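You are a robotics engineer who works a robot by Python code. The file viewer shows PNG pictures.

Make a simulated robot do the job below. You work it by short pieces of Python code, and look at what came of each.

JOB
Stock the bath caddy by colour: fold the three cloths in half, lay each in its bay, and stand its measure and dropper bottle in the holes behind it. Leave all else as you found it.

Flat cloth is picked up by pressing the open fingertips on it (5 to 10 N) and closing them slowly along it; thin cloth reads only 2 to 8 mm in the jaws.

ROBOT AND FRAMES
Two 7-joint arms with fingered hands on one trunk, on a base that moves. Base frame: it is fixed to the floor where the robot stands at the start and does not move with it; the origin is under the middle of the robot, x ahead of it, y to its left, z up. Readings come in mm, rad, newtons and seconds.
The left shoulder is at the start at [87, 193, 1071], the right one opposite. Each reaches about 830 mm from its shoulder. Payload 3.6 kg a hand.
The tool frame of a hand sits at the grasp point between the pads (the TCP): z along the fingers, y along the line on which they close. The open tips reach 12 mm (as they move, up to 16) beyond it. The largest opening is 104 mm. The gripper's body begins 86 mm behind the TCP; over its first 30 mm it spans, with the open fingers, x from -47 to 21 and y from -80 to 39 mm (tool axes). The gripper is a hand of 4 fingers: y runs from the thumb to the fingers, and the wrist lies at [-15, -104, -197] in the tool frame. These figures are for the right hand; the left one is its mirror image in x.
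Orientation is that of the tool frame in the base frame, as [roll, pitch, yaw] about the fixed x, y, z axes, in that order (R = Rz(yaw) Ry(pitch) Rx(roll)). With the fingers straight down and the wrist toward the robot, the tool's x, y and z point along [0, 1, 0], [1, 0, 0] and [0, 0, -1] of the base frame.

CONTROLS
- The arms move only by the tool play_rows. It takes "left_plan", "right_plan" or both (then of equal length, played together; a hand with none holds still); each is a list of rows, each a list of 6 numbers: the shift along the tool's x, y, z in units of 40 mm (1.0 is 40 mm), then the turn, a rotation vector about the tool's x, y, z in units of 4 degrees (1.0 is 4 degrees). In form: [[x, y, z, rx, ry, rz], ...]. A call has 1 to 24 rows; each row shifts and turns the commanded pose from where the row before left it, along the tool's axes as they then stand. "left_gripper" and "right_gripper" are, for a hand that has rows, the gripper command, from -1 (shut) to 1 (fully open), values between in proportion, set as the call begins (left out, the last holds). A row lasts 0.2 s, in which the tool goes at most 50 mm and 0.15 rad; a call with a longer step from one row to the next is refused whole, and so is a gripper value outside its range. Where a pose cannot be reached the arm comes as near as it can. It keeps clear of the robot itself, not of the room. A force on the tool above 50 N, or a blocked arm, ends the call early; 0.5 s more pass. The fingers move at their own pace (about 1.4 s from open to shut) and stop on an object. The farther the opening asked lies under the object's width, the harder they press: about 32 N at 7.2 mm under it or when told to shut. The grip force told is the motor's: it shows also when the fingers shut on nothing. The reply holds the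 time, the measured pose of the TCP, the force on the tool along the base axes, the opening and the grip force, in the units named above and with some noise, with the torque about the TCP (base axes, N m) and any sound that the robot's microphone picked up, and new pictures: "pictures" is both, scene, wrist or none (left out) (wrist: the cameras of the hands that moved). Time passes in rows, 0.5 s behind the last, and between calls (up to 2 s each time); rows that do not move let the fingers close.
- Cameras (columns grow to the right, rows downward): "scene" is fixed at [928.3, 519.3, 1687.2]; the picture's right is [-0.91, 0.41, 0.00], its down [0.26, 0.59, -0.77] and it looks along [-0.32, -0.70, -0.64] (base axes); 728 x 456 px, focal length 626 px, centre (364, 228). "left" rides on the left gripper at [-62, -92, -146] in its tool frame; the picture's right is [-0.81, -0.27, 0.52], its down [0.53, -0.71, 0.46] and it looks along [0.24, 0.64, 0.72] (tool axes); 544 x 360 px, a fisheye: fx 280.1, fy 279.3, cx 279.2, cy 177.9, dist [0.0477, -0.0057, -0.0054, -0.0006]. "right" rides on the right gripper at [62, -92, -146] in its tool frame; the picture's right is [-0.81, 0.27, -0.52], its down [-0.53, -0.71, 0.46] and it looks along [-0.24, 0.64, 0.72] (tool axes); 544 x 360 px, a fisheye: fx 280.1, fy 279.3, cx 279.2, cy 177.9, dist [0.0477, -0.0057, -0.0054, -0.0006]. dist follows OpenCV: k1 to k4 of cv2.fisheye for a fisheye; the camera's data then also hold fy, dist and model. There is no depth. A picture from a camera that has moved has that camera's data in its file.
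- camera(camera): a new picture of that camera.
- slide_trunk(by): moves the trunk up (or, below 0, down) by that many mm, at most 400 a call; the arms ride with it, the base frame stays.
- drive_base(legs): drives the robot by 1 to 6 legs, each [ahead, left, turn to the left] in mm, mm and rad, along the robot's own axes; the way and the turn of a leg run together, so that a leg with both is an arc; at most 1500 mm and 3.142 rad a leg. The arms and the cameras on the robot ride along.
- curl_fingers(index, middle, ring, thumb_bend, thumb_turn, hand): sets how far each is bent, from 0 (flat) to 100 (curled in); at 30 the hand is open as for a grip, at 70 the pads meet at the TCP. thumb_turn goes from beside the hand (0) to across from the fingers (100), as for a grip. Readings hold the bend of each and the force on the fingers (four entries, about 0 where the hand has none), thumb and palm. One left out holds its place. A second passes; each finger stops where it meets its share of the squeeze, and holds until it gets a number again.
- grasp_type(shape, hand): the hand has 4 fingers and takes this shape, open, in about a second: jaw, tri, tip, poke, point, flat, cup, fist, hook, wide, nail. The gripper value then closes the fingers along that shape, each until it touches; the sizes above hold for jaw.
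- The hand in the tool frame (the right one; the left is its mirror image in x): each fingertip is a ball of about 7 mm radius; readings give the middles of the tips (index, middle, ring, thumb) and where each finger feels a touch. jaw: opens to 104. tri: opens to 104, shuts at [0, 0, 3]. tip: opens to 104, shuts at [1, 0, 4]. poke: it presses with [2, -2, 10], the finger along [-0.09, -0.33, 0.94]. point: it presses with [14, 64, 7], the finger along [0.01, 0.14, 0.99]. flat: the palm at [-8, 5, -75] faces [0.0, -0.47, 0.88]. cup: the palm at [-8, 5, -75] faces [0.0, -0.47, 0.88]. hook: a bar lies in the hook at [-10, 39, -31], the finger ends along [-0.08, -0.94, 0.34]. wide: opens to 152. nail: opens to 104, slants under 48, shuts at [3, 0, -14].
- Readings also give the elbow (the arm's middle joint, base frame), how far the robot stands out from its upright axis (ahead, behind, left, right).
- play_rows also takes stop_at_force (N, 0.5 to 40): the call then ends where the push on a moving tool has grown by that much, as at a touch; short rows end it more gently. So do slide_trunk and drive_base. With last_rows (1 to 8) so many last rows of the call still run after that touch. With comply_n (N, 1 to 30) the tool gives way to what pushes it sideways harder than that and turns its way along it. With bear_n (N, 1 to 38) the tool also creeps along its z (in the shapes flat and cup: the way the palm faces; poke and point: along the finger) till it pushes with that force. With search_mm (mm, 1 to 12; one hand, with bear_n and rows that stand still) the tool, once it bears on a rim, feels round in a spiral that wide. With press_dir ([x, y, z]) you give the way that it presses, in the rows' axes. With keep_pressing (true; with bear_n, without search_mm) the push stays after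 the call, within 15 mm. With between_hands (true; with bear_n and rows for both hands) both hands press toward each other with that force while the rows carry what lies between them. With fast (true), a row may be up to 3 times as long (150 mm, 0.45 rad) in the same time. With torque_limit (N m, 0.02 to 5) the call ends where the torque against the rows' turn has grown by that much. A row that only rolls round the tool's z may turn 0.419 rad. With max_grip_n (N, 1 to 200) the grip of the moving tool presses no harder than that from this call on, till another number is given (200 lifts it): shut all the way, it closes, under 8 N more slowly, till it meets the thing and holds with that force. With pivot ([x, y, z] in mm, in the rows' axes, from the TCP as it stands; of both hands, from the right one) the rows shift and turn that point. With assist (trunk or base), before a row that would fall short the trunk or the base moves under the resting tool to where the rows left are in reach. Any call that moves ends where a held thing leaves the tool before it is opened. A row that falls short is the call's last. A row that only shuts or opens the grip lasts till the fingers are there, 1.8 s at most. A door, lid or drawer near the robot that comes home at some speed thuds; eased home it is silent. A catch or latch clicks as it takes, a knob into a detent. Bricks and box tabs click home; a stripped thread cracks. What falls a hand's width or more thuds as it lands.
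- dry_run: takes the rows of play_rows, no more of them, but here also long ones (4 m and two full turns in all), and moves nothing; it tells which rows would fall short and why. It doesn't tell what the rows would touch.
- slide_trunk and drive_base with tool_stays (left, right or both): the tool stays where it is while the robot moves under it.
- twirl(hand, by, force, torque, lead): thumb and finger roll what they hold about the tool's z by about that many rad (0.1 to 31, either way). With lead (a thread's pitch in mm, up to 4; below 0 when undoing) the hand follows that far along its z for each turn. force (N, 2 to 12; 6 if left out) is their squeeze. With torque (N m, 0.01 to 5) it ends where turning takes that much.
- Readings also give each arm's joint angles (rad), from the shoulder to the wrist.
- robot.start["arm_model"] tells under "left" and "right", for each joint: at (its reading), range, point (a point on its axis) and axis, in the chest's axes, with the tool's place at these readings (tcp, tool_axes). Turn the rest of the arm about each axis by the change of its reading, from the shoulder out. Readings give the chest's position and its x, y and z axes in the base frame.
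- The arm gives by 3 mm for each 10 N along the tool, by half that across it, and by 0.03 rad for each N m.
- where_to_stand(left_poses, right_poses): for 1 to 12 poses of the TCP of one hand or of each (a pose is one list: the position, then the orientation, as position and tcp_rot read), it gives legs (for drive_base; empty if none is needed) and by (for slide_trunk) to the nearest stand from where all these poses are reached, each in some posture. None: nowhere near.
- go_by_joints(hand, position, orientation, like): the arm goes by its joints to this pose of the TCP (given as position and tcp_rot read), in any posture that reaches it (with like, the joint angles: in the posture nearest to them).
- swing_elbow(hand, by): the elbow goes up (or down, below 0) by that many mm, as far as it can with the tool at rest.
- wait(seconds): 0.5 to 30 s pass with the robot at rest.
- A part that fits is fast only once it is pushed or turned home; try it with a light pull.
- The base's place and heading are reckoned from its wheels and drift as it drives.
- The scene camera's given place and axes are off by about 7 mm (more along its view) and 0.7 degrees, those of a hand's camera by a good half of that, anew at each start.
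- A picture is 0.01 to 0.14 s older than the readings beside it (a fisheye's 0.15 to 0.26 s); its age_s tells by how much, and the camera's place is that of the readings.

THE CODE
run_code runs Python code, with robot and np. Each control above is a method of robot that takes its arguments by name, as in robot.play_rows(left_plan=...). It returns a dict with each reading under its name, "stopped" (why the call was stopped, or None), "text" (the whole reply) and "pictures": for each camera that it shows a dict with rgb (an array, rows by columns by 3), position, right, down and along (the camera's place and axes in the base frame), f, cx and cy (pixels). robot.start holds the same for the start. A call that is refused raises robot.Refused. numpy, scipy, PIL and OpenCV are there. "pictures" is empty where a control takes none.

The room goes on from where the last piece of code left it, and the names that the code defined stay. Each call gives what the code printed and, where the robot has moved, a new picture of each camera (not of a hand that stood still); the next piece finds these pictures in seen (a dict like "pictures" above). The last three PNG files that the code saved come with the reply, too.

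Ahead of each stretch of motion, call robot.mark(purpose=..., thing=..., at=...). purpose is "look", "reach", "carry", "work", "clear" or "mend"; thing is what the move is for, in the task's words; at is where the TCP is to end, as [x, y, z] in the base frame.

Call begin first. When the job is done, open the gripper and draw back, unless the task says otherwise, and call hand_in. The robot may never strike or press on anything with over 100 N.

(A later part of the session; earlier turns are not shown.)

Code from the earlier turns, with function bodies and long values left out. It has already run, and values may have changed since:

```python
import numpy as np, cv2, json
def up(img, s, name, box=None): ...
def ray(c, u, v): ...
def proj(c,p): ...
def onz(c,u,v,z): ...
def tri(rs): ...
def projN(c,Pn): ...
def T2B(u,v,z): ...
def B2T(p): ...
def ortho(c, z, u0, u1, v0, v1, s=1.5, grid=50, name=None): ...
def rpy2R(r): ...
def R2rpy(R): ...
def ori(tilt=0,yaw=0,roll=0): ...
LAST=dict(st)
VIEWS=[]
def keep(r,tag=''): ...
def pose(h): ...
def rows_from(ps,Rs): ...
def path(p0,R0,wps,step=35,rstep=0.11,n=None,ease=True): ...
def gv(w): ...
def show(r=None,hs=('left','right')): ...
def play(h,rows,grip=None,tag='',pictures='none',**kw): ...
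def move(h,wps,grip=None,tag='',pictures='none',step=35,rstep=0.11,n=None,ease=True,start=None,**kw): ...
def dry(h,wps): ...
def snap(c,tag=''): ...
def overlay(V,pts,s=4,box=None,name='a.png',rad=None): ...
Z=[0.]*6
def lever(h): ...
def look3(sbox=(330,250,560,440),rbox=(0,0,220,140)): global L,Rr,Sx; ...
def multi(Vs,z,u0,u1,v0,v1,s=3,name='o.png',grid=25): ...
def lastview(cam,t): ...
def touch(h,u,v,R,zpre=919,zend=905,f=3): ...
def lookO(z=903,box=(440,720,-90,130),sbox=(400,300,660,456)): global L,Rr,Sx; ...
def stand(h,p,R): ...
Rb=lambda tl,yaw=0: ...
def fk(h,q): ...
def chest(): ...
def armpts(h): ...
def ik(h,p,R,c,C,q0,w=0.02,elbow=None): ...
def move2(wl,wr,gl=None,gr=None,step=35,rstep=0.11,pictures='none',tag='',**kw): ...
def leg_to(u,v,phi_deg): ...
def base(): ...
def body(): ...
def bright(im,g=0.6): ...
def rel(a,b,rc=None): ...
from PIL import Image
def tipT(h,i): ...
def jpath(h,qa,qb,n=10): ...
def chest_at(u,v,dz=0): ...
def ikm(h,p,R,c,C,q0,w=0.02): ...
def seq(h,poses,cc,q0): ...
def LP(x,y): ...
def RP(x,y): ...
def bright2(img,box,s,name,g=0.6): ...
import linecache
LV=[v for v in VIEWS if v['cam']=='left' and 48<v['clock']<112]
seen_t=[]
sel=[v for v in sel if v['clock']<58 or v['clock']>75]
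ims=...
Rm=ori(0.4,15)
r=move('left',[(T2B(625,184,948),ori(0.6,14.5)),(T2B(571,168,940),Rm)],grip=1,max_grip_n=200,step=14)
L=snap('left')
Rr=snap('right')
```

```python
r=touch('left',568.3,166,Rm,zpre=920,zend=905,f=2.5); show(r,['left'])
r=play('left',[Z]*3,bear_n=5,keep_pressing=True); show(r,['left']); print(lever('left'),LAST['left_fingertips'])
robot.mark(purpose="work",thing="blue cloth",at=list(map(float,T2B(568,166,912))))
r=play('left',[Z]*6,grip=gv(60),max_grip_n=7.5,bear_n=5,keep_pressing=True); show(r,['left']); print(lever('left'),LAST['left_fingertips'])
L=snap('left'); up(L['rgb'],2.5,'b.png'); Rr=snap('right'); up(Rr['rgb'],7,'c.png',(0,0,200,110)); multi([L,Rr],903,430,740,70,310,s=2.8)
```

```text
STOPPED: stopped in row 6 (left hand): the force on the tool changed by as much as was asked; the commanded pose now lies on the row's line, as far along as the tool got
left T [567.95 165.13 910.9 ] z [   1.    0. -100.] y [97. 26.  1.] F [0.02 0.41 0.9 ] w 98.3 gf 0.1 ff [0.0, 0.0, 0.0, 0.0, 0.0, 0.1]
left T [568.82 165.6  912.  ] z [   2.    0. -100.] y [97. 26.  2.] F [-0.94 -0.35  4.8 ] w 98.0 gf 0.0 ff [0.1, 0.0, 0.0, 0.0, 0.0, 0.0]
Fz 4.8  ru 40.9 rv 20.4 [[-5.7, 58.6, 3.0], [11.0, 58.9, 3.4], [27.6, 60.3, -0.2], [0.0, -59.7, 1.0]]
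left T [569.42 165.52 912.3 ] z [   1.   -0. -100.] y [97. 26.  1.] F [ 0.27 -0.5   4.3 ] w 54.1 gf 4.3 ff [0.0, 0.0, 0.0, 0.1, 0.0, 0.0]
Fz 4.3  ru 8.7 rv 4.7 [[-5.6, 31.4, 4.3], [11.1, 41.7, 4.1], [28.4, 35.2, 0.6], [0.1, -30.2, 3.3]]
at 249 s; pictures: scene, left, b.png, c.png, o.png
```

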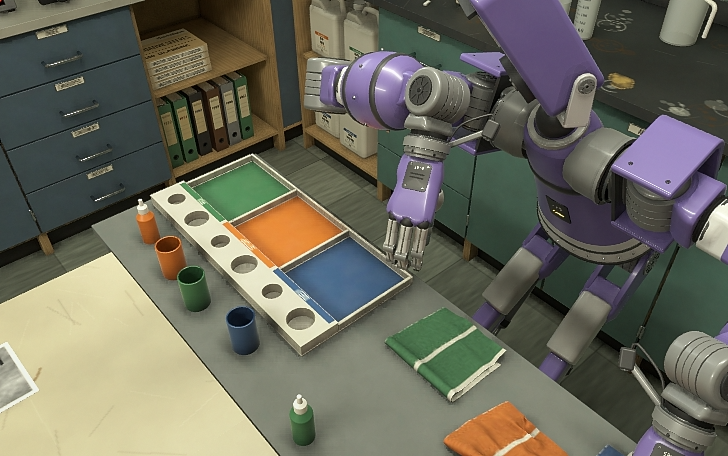

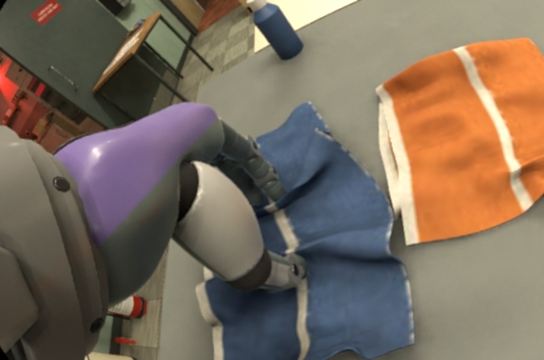

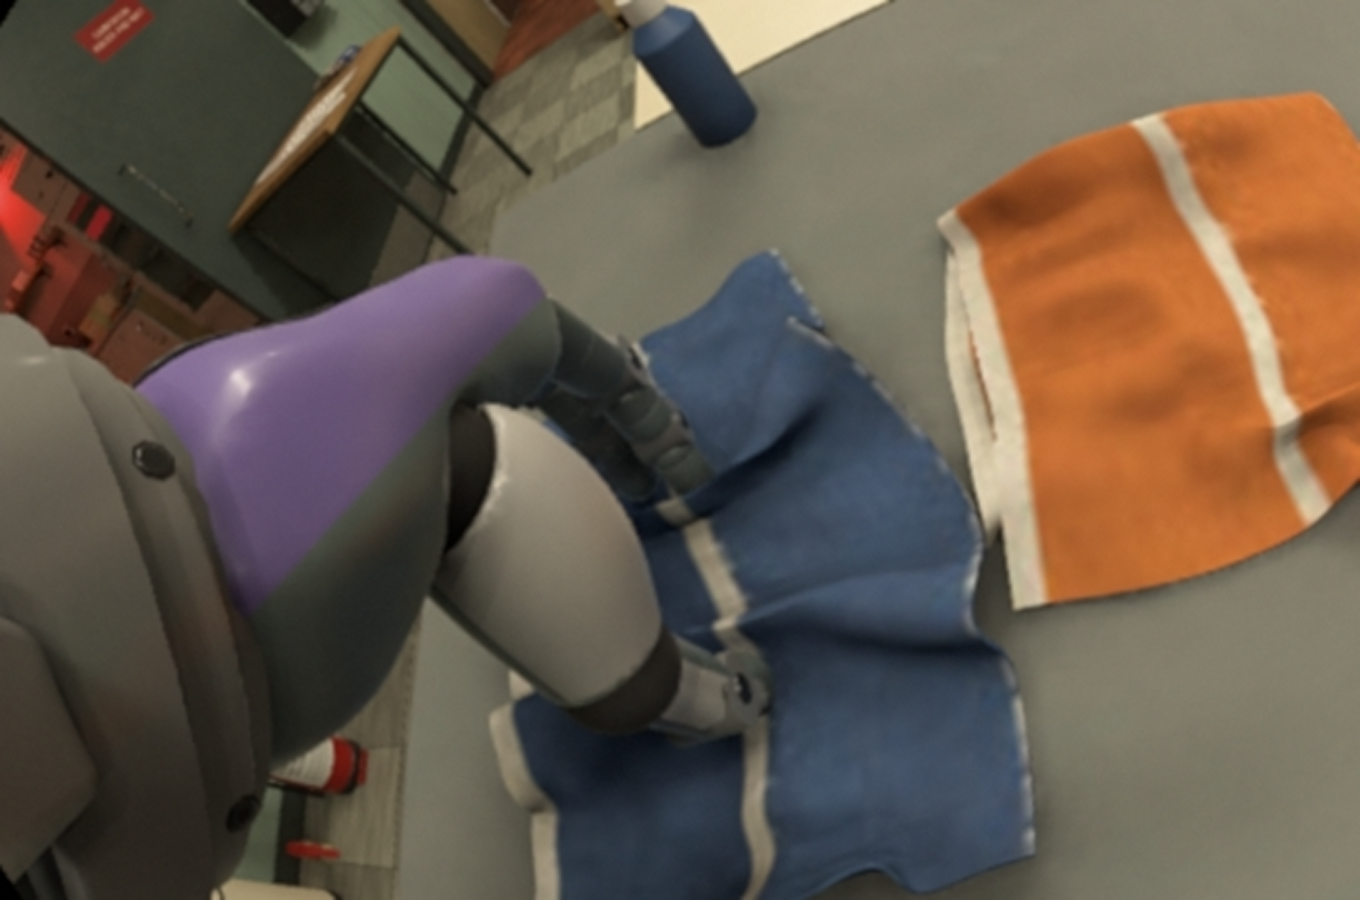

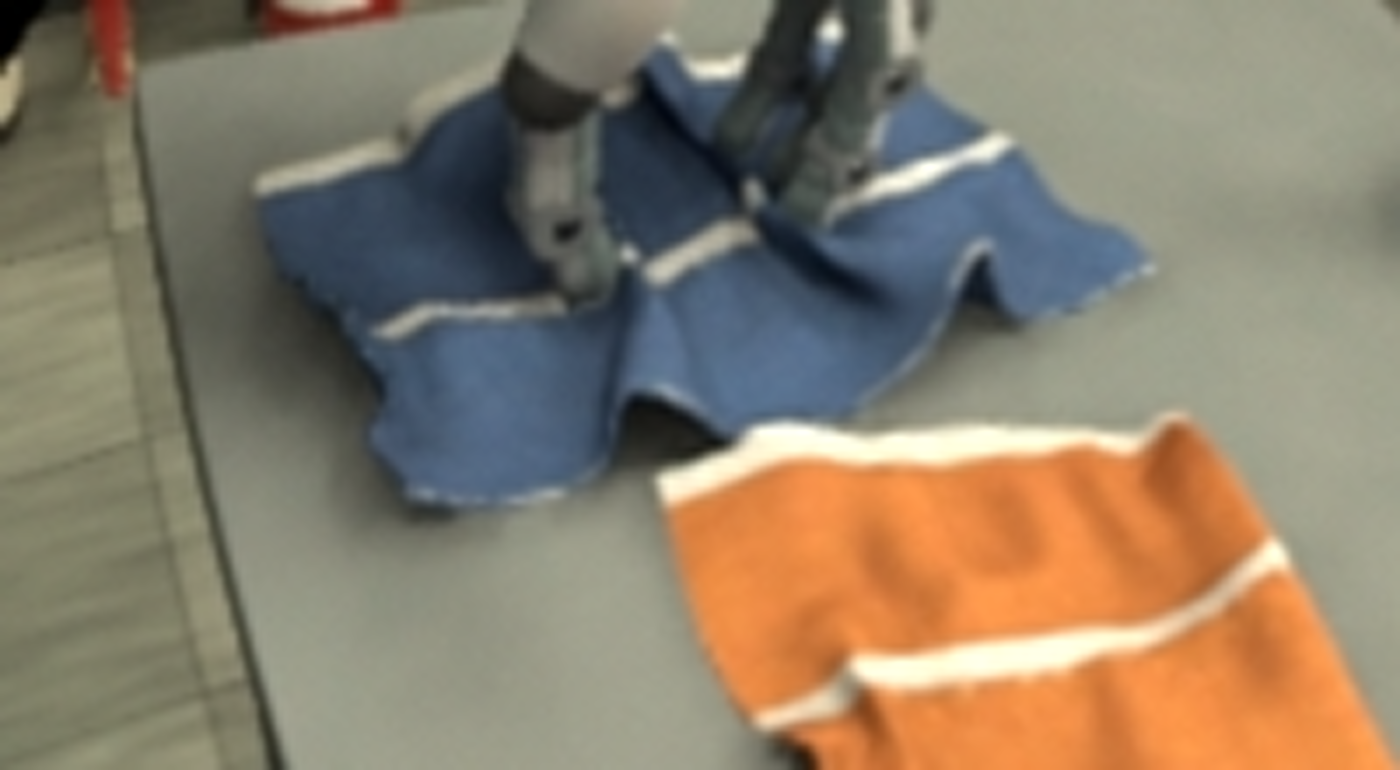

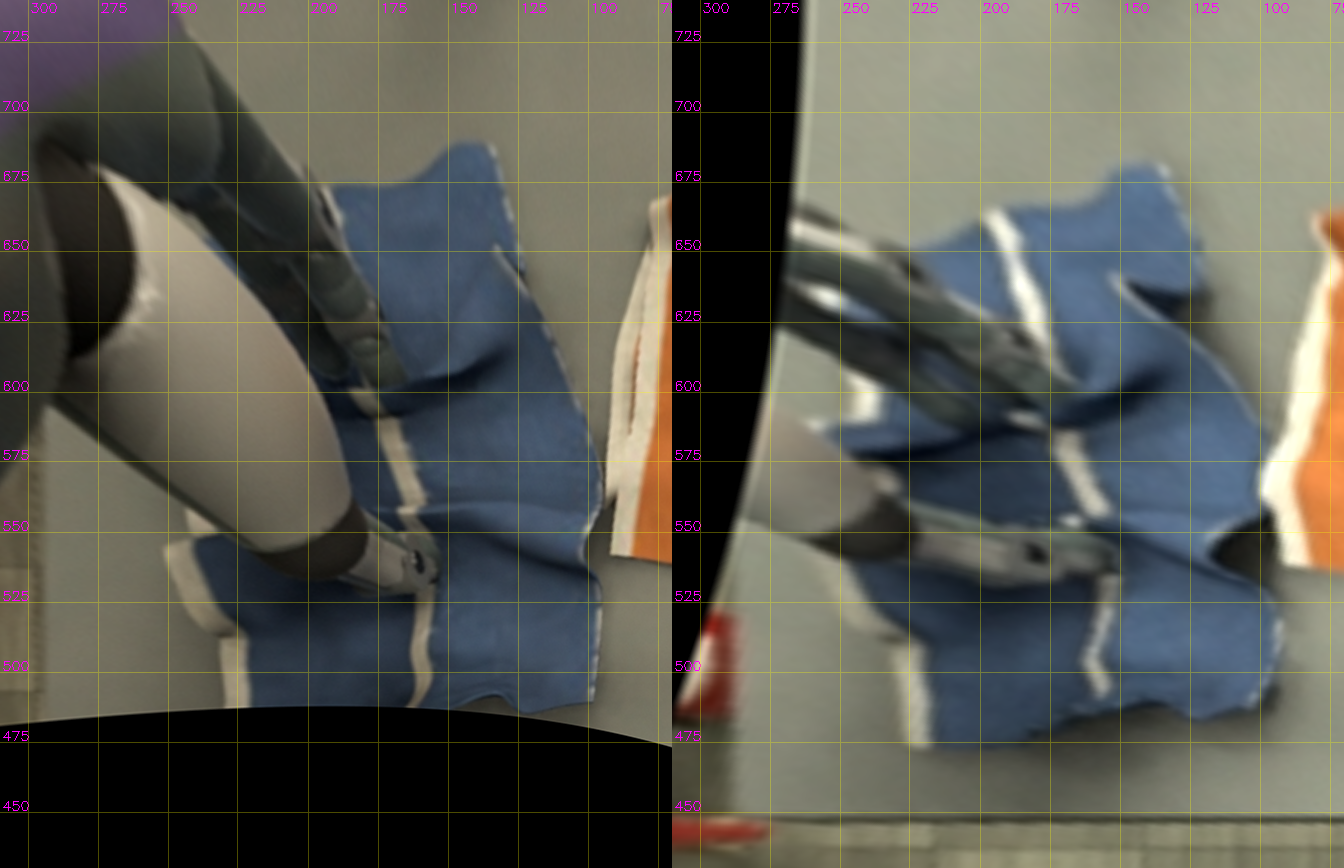

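```python
a=lastview('left',84)['rgb']; b=lastview('left',106.1)['rgb']
up(np.hstack([a[110:360,170:440],b[110:360,170:440]]),3.2,'a.png')
ss=[v for v in VIEWS if v['cam']=='scene' and 83<v['clock']<112]; print([round(v['clock'],1) for v in ss])
up(np.hstack([lastview('scene',84)['rgb'][270:456,460:728],lastview('scene',106.1)['rgb'][270:456,460:728]]),3.2,'b.png')
acc=[snap('left')['rgb'].astype(float) for _ in range(4)]; m=np.mean(acc,0).astype(np.uint8)
bright2(m,(190,90,440,360),5,'c.png',0.7)
```

```text
[84.0, 84.0, 88.4, 88.4, 91.3, 91.3]
at 249 s; pictures: a.png, b.png, c.png
```

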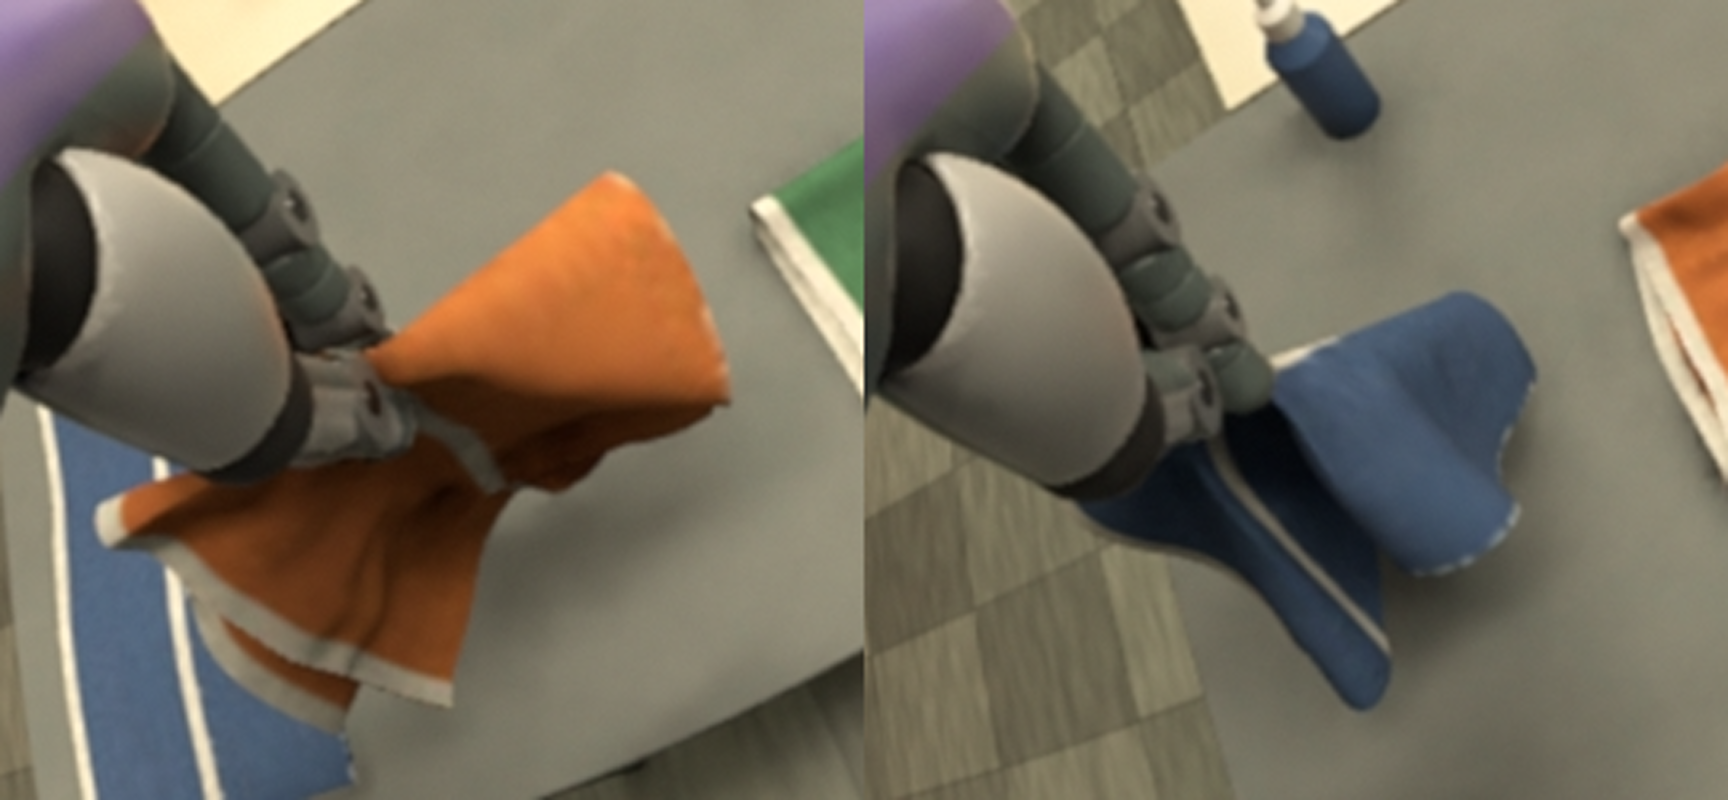

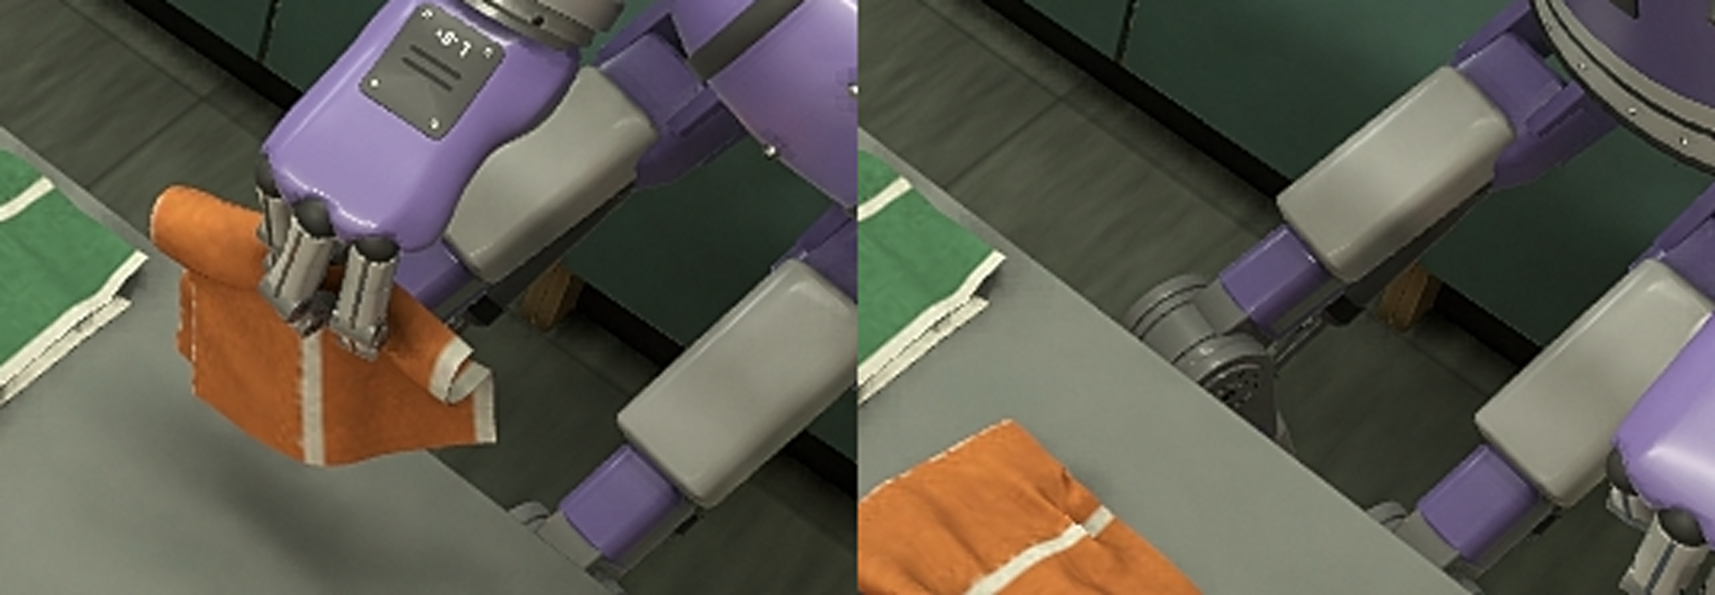

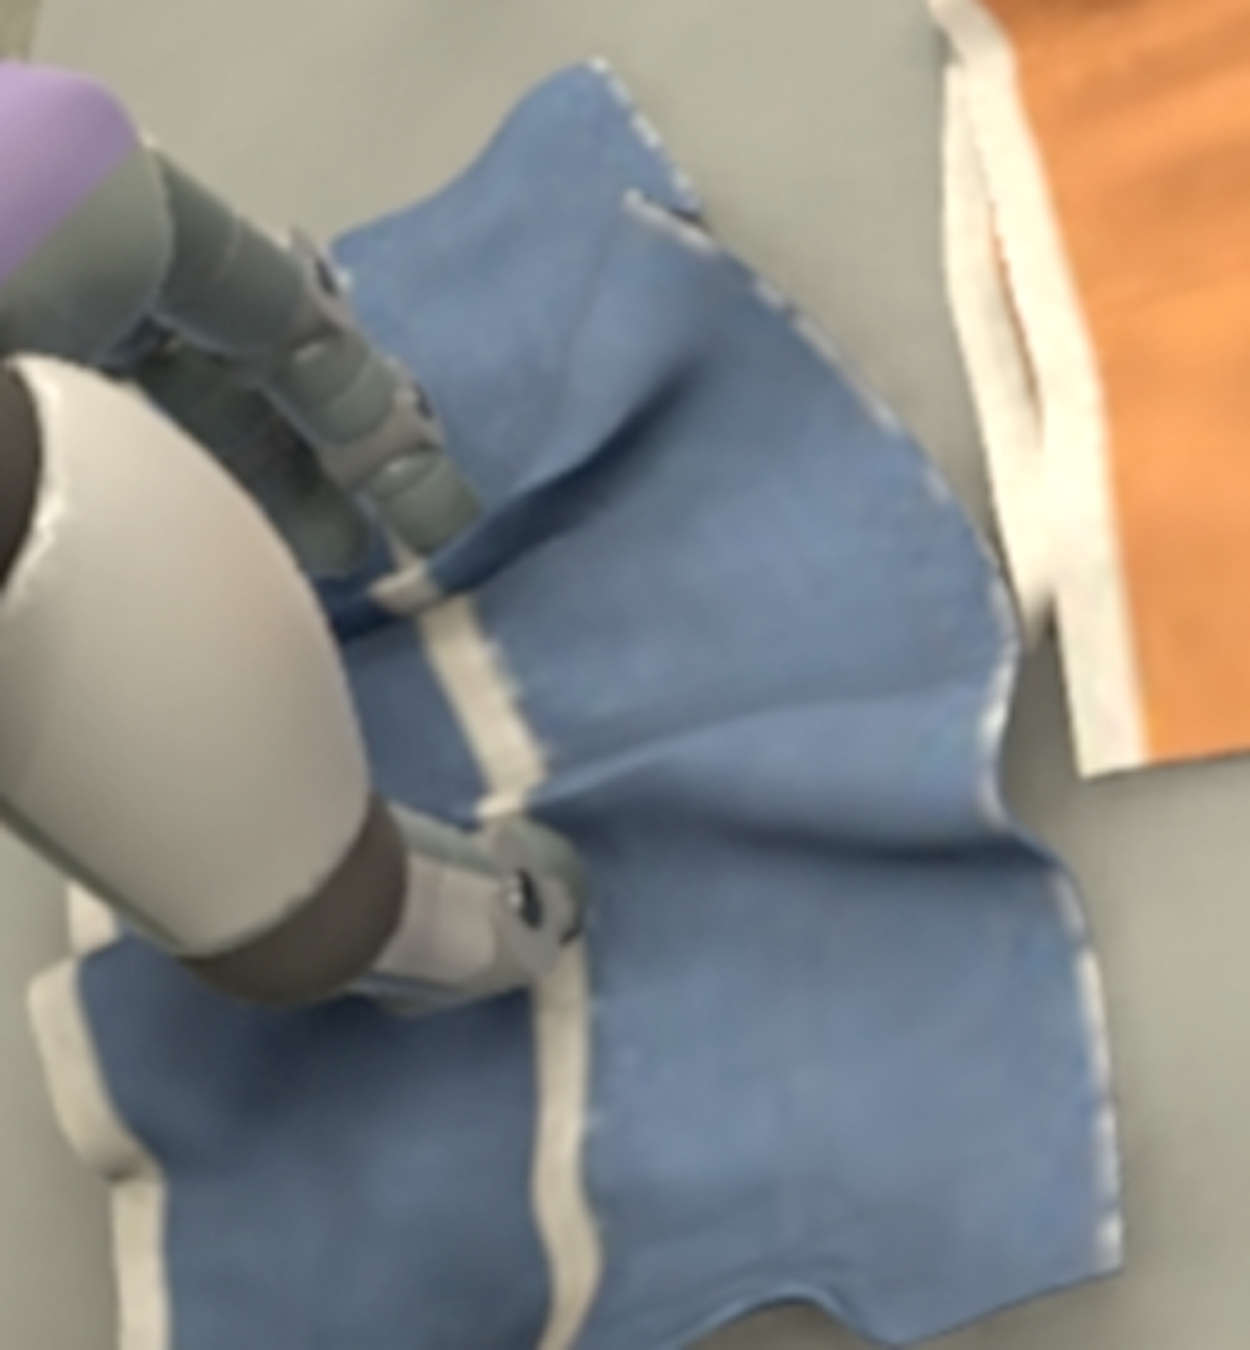

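```python
p,R=pose('left'); Cb=p+R@np.array([2.7,36.5,4.2]); Cb[2]+=0.6
print(B2T(Cb))
R1=ori(-18,15)
P1=Cb-R1@np.array([2.7,36.5,4.2]); P2=Cb-R1@np.array([2.7,22.5,4.0])
R2=ori(0.5,15); P3=Cb-R2@np.array([2.7,22.5,4.0])
print(dry('left',[(P1,R1),(P2,R1),(P3,R2)]).split('\n')[0])
r=move('left',[(P1,R1)],n=4,ease=False); show(r,['left']); print([tipT('left',i) for i in range(4)])
r=move('left',[(P2,R1)],grip=gv(30),max_grip_n=200,n=2,ease=False); show(r,['left']); print([tipT('left',i) for i in range(4)])
L=snap('left'); up(L['rgb'],2.5,'b.png'); Rr=snap('right'); up(Rr['rgb'],7,'c.png',(0,0,200,110))
```

```text
[604.01 177.6  909.04]
every row is in reach
STOPPED: stopped in row 4 (left hand): the held thing left the tool; the commanded pose is now the measured one
left T [571.29 166.53 922.7 ] z [-29.  -8. -95.] y [ 92.  25. -30.] F [-2.28 -0.99  3.  ] w 56.1 gf 0.0 ff [0.0, 0.0, 0.1, 0.1, 0.0, 0.0]
[array([602.06, 169.34, 908.54]), array([600.29, 186.37, 907.19]), array([598.13, 203.38, 912.26]), array([536.31, 157.22, 932.27])]
left T [585.32 170.9  917.4 ] z [-30.  -8. -95.] y [ 92.  25. -31.] F [-0.2   0.37 -0.4 ] w 31.6 gf 0.2 ff [0.0, 0.1, 0.0, 0.0, 0.1, 0.0]
[array([603.04, 169.25, 908.87]), array([600.68, 185.7 , 908.19]), array([597.54, 203.19, 910.6 ]), array([564.94, 166.04, 921.54])]
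at 252 s; pictures: scene, left, b.png, c.png
```

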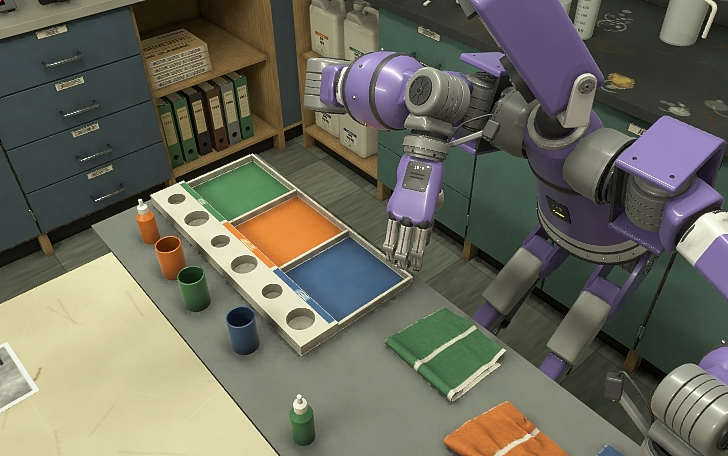

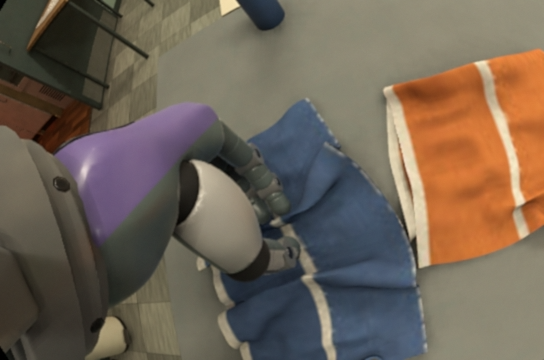

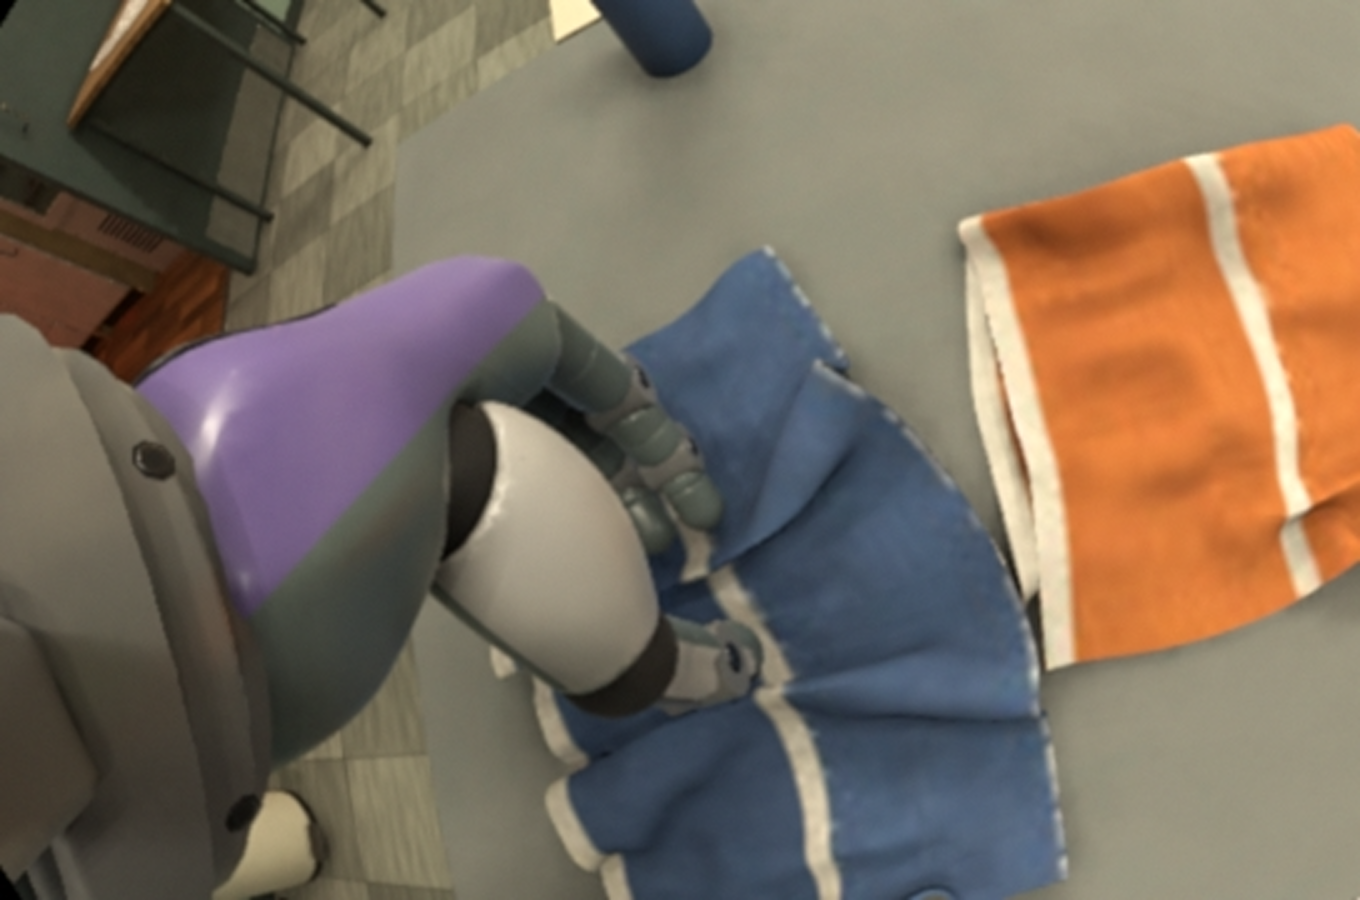

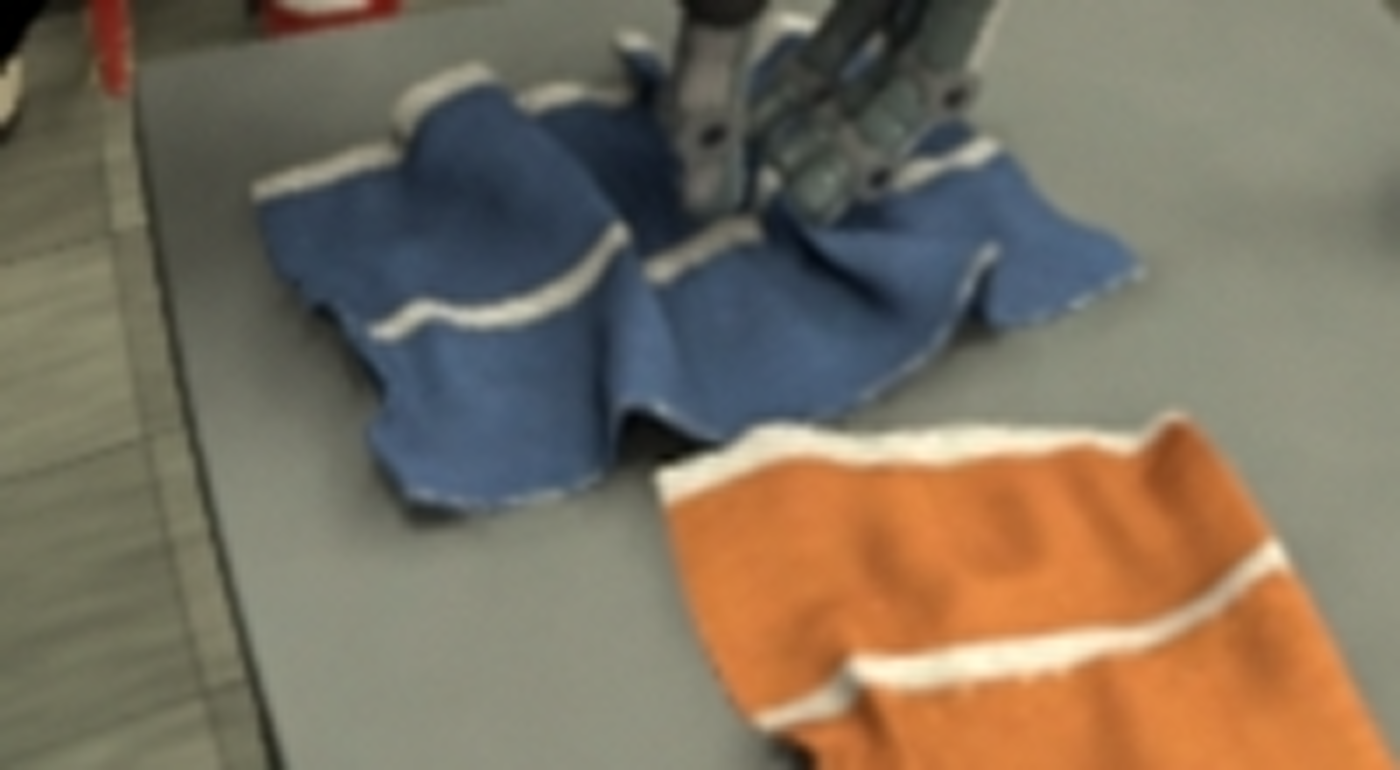

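```python
r=move('left',[(P3,R2)],n=6,ease=False); show(r,['left']); print([tipT('left',i) for i in range(4)])
r=play('left',[Z]*2,bear_n=5,keep_pressing=True); show(r,['left']); print(lever('left'),LAST['left_fingertips'])
row=[0,-2.2/40,0,0,0,0]
r=play('left',[Z]+[row]*4,grip=gv(12),max_grip_n=7.5,bear_n=5,keep_pressing=True); show(r,['left']); print(lever('left'),LAST['left_fingertips'],[tipT('left',i) for i in range(4)])
acc=[snap('left')['rgb'].astype(float) for _ in range(3)]; L=VIEWS[-1]; bright2(np.mean(acc,0).astype(np.uint8),(190,90,440,360),5,'b.png',0.7)
Rr=snap('right'); up(Rr['rgb'],7,'c.png',(0,0,200,110))
```

```text
left T [584.16 167.7  915.1 ] z [   0.    0. -100.] y [97. 26.  0.] F [-0.38  0.11  0.1 ] w 30.6 gf 0.1 ff [0.0, 0.0, 0.1, 0.1, 0.0, 0.0]
[array([606.65, 168.03, 910.86]), array([602.16, 182.87, 910.76]), array([597.81, 200.24, 914.96]), array([562.29, 161.64, 911.54])]
left T [582.95 167.85 910.8 ] z [   0.    0. -100.] y [97. 26.  0.] F [0.1 0.7 4.8] w 30.9 gf 0.1 ff [0.1, 0.0, 0.0, 0.1, 0.7, 0.1]
Fz 4.8  ru -16.0 rv 4.8 [[-5.5, 21.8, 4.3], [10.0, 21.3, 4.4], [27.9, 21.6, 0.2], [-0.2, -22.7, 3.5]]
left T [575.7  165.94 912.6 ] z [   0.    0. -100.] y [97. 26.  0.] F [2.16 0.61 2.9 ] w 11.4 gf 4.9 ff [0.0, 0.1, 0.1, 0.0, 0.0, 0.1]
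Fz 2.9  ru 19.1 rv 15.9 [[-5.2, 8.0, 3.4], [10.9, 11.5, 3.0], [28.0, 8.4, -0.7], [-1.4, -6.8, 0.5]] [array([584.79, 162.99, 909.24]), array([584.01, 179.45, 909.65]), array([576.58, 195.16, 913.34]), array([569.5 , 162.84, 912.07])]
at 256 s; pictures: scene, left, b.png, c.png
```

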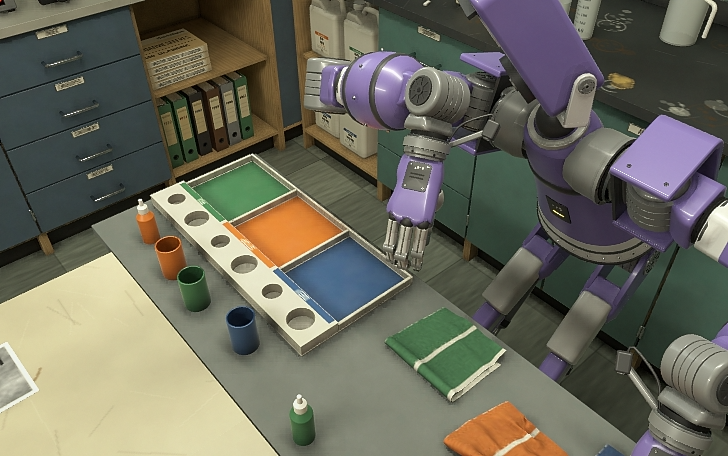

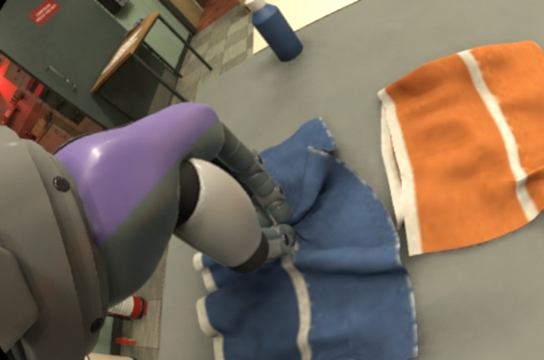

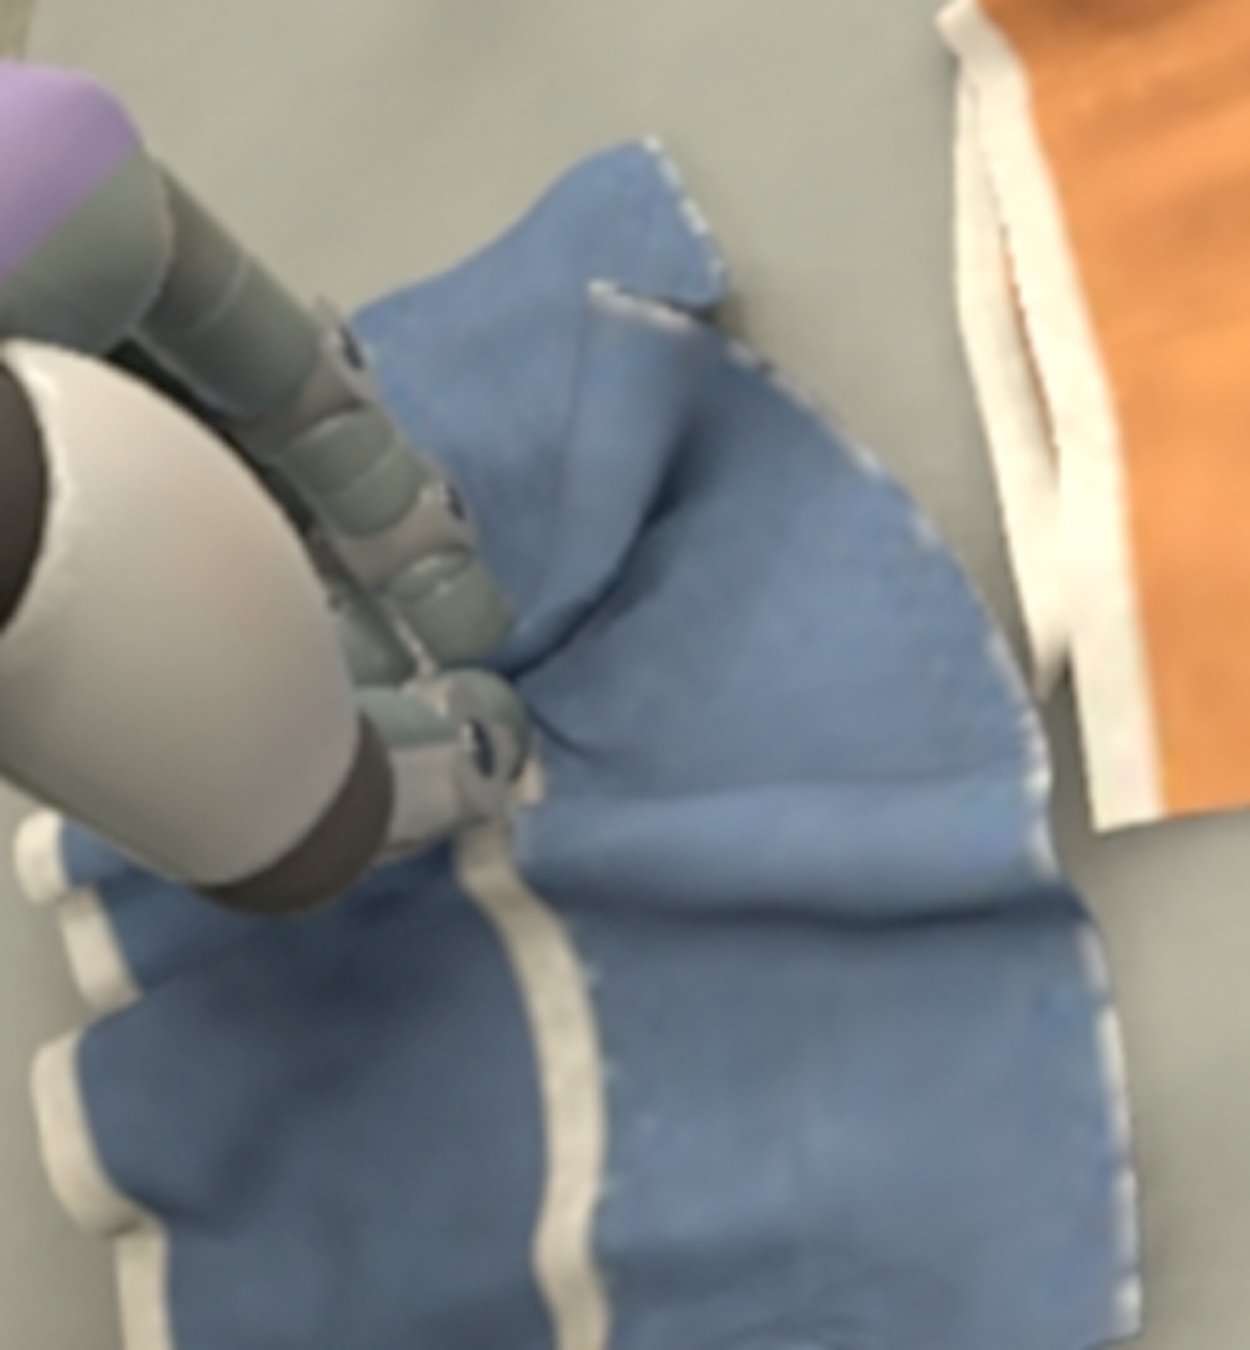

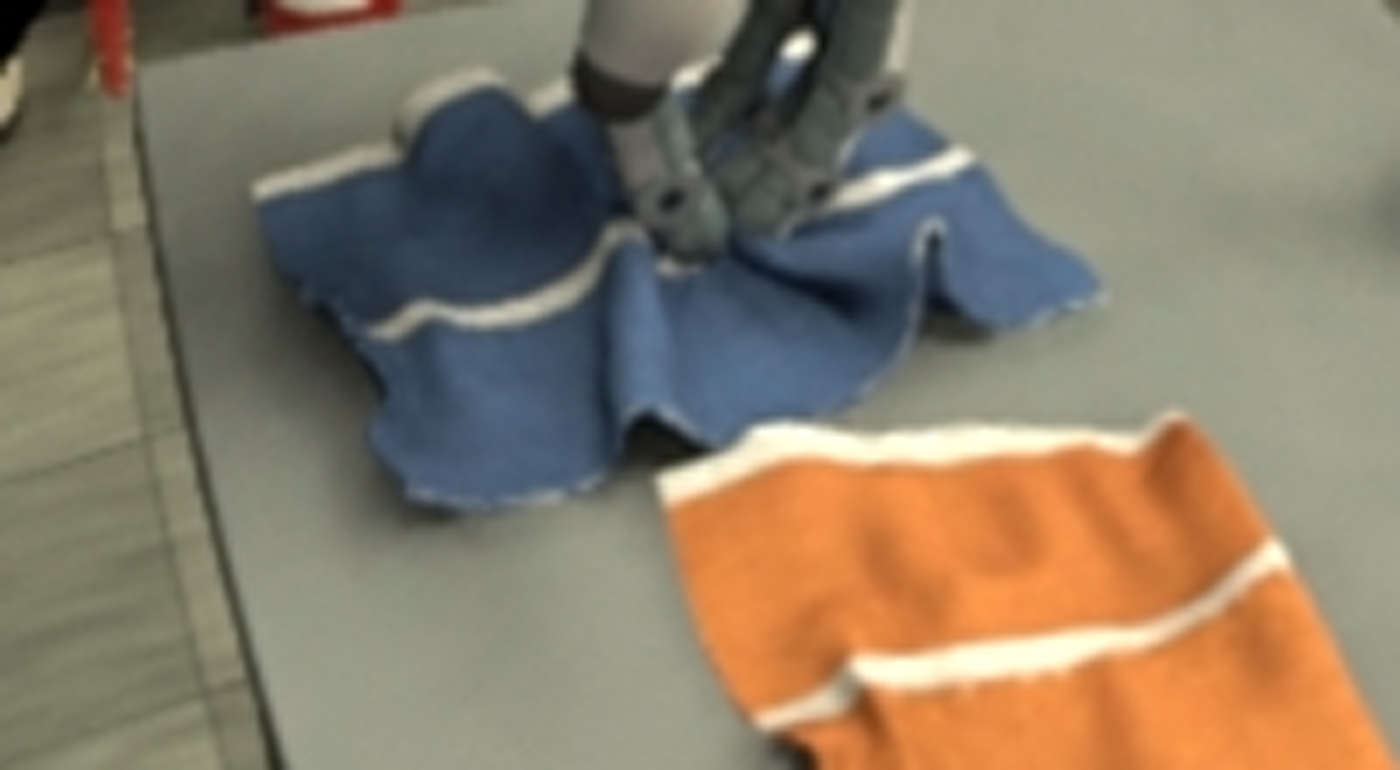

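```python
Rs=ori(-7,14)
robot.mark(purpose="mend",thing="blue cloth",at=list(map(float,T2B(620,180,918))))
r=move('left',[(T2B(577,166,935),ori(0,15))],grip=gv(30),max_grip_n=200,n=3,ease=False)
r=move('left',[(T2B(612,178,945),Rs)],grip=gv(46),step=18)
show(r,['left']); print([tipT('left',i) for i in range(4)])
L=snap('left'); up(L['rgb'],2.5,'b.png'); Rr=snap('right'); up(Rr['rgb'],7,'c.png',(0,0,200,110)); multi([L,Rr],903,430,740,70,310,s=2.8)
```

```text
left T [612.28 178.73 944.  ] z [-12.  -3. -99.] y [ 96.  24. -12.] F [ 0.79 -0.86 -0.1 ] w 45.5 gf 0.1 ff [0.1, 0.0, 0.1, 0.0, 0.1, 0.1]
[array([642.19, 179.79, 936.23]), array([637.69, 196.5 , 936.02]), array([634.53, 212.91, 940.1 ]), array([581.47, 171.07, 944.69])]
at 259 s; pictures: scene, left, b.png, c.png, o.png
```

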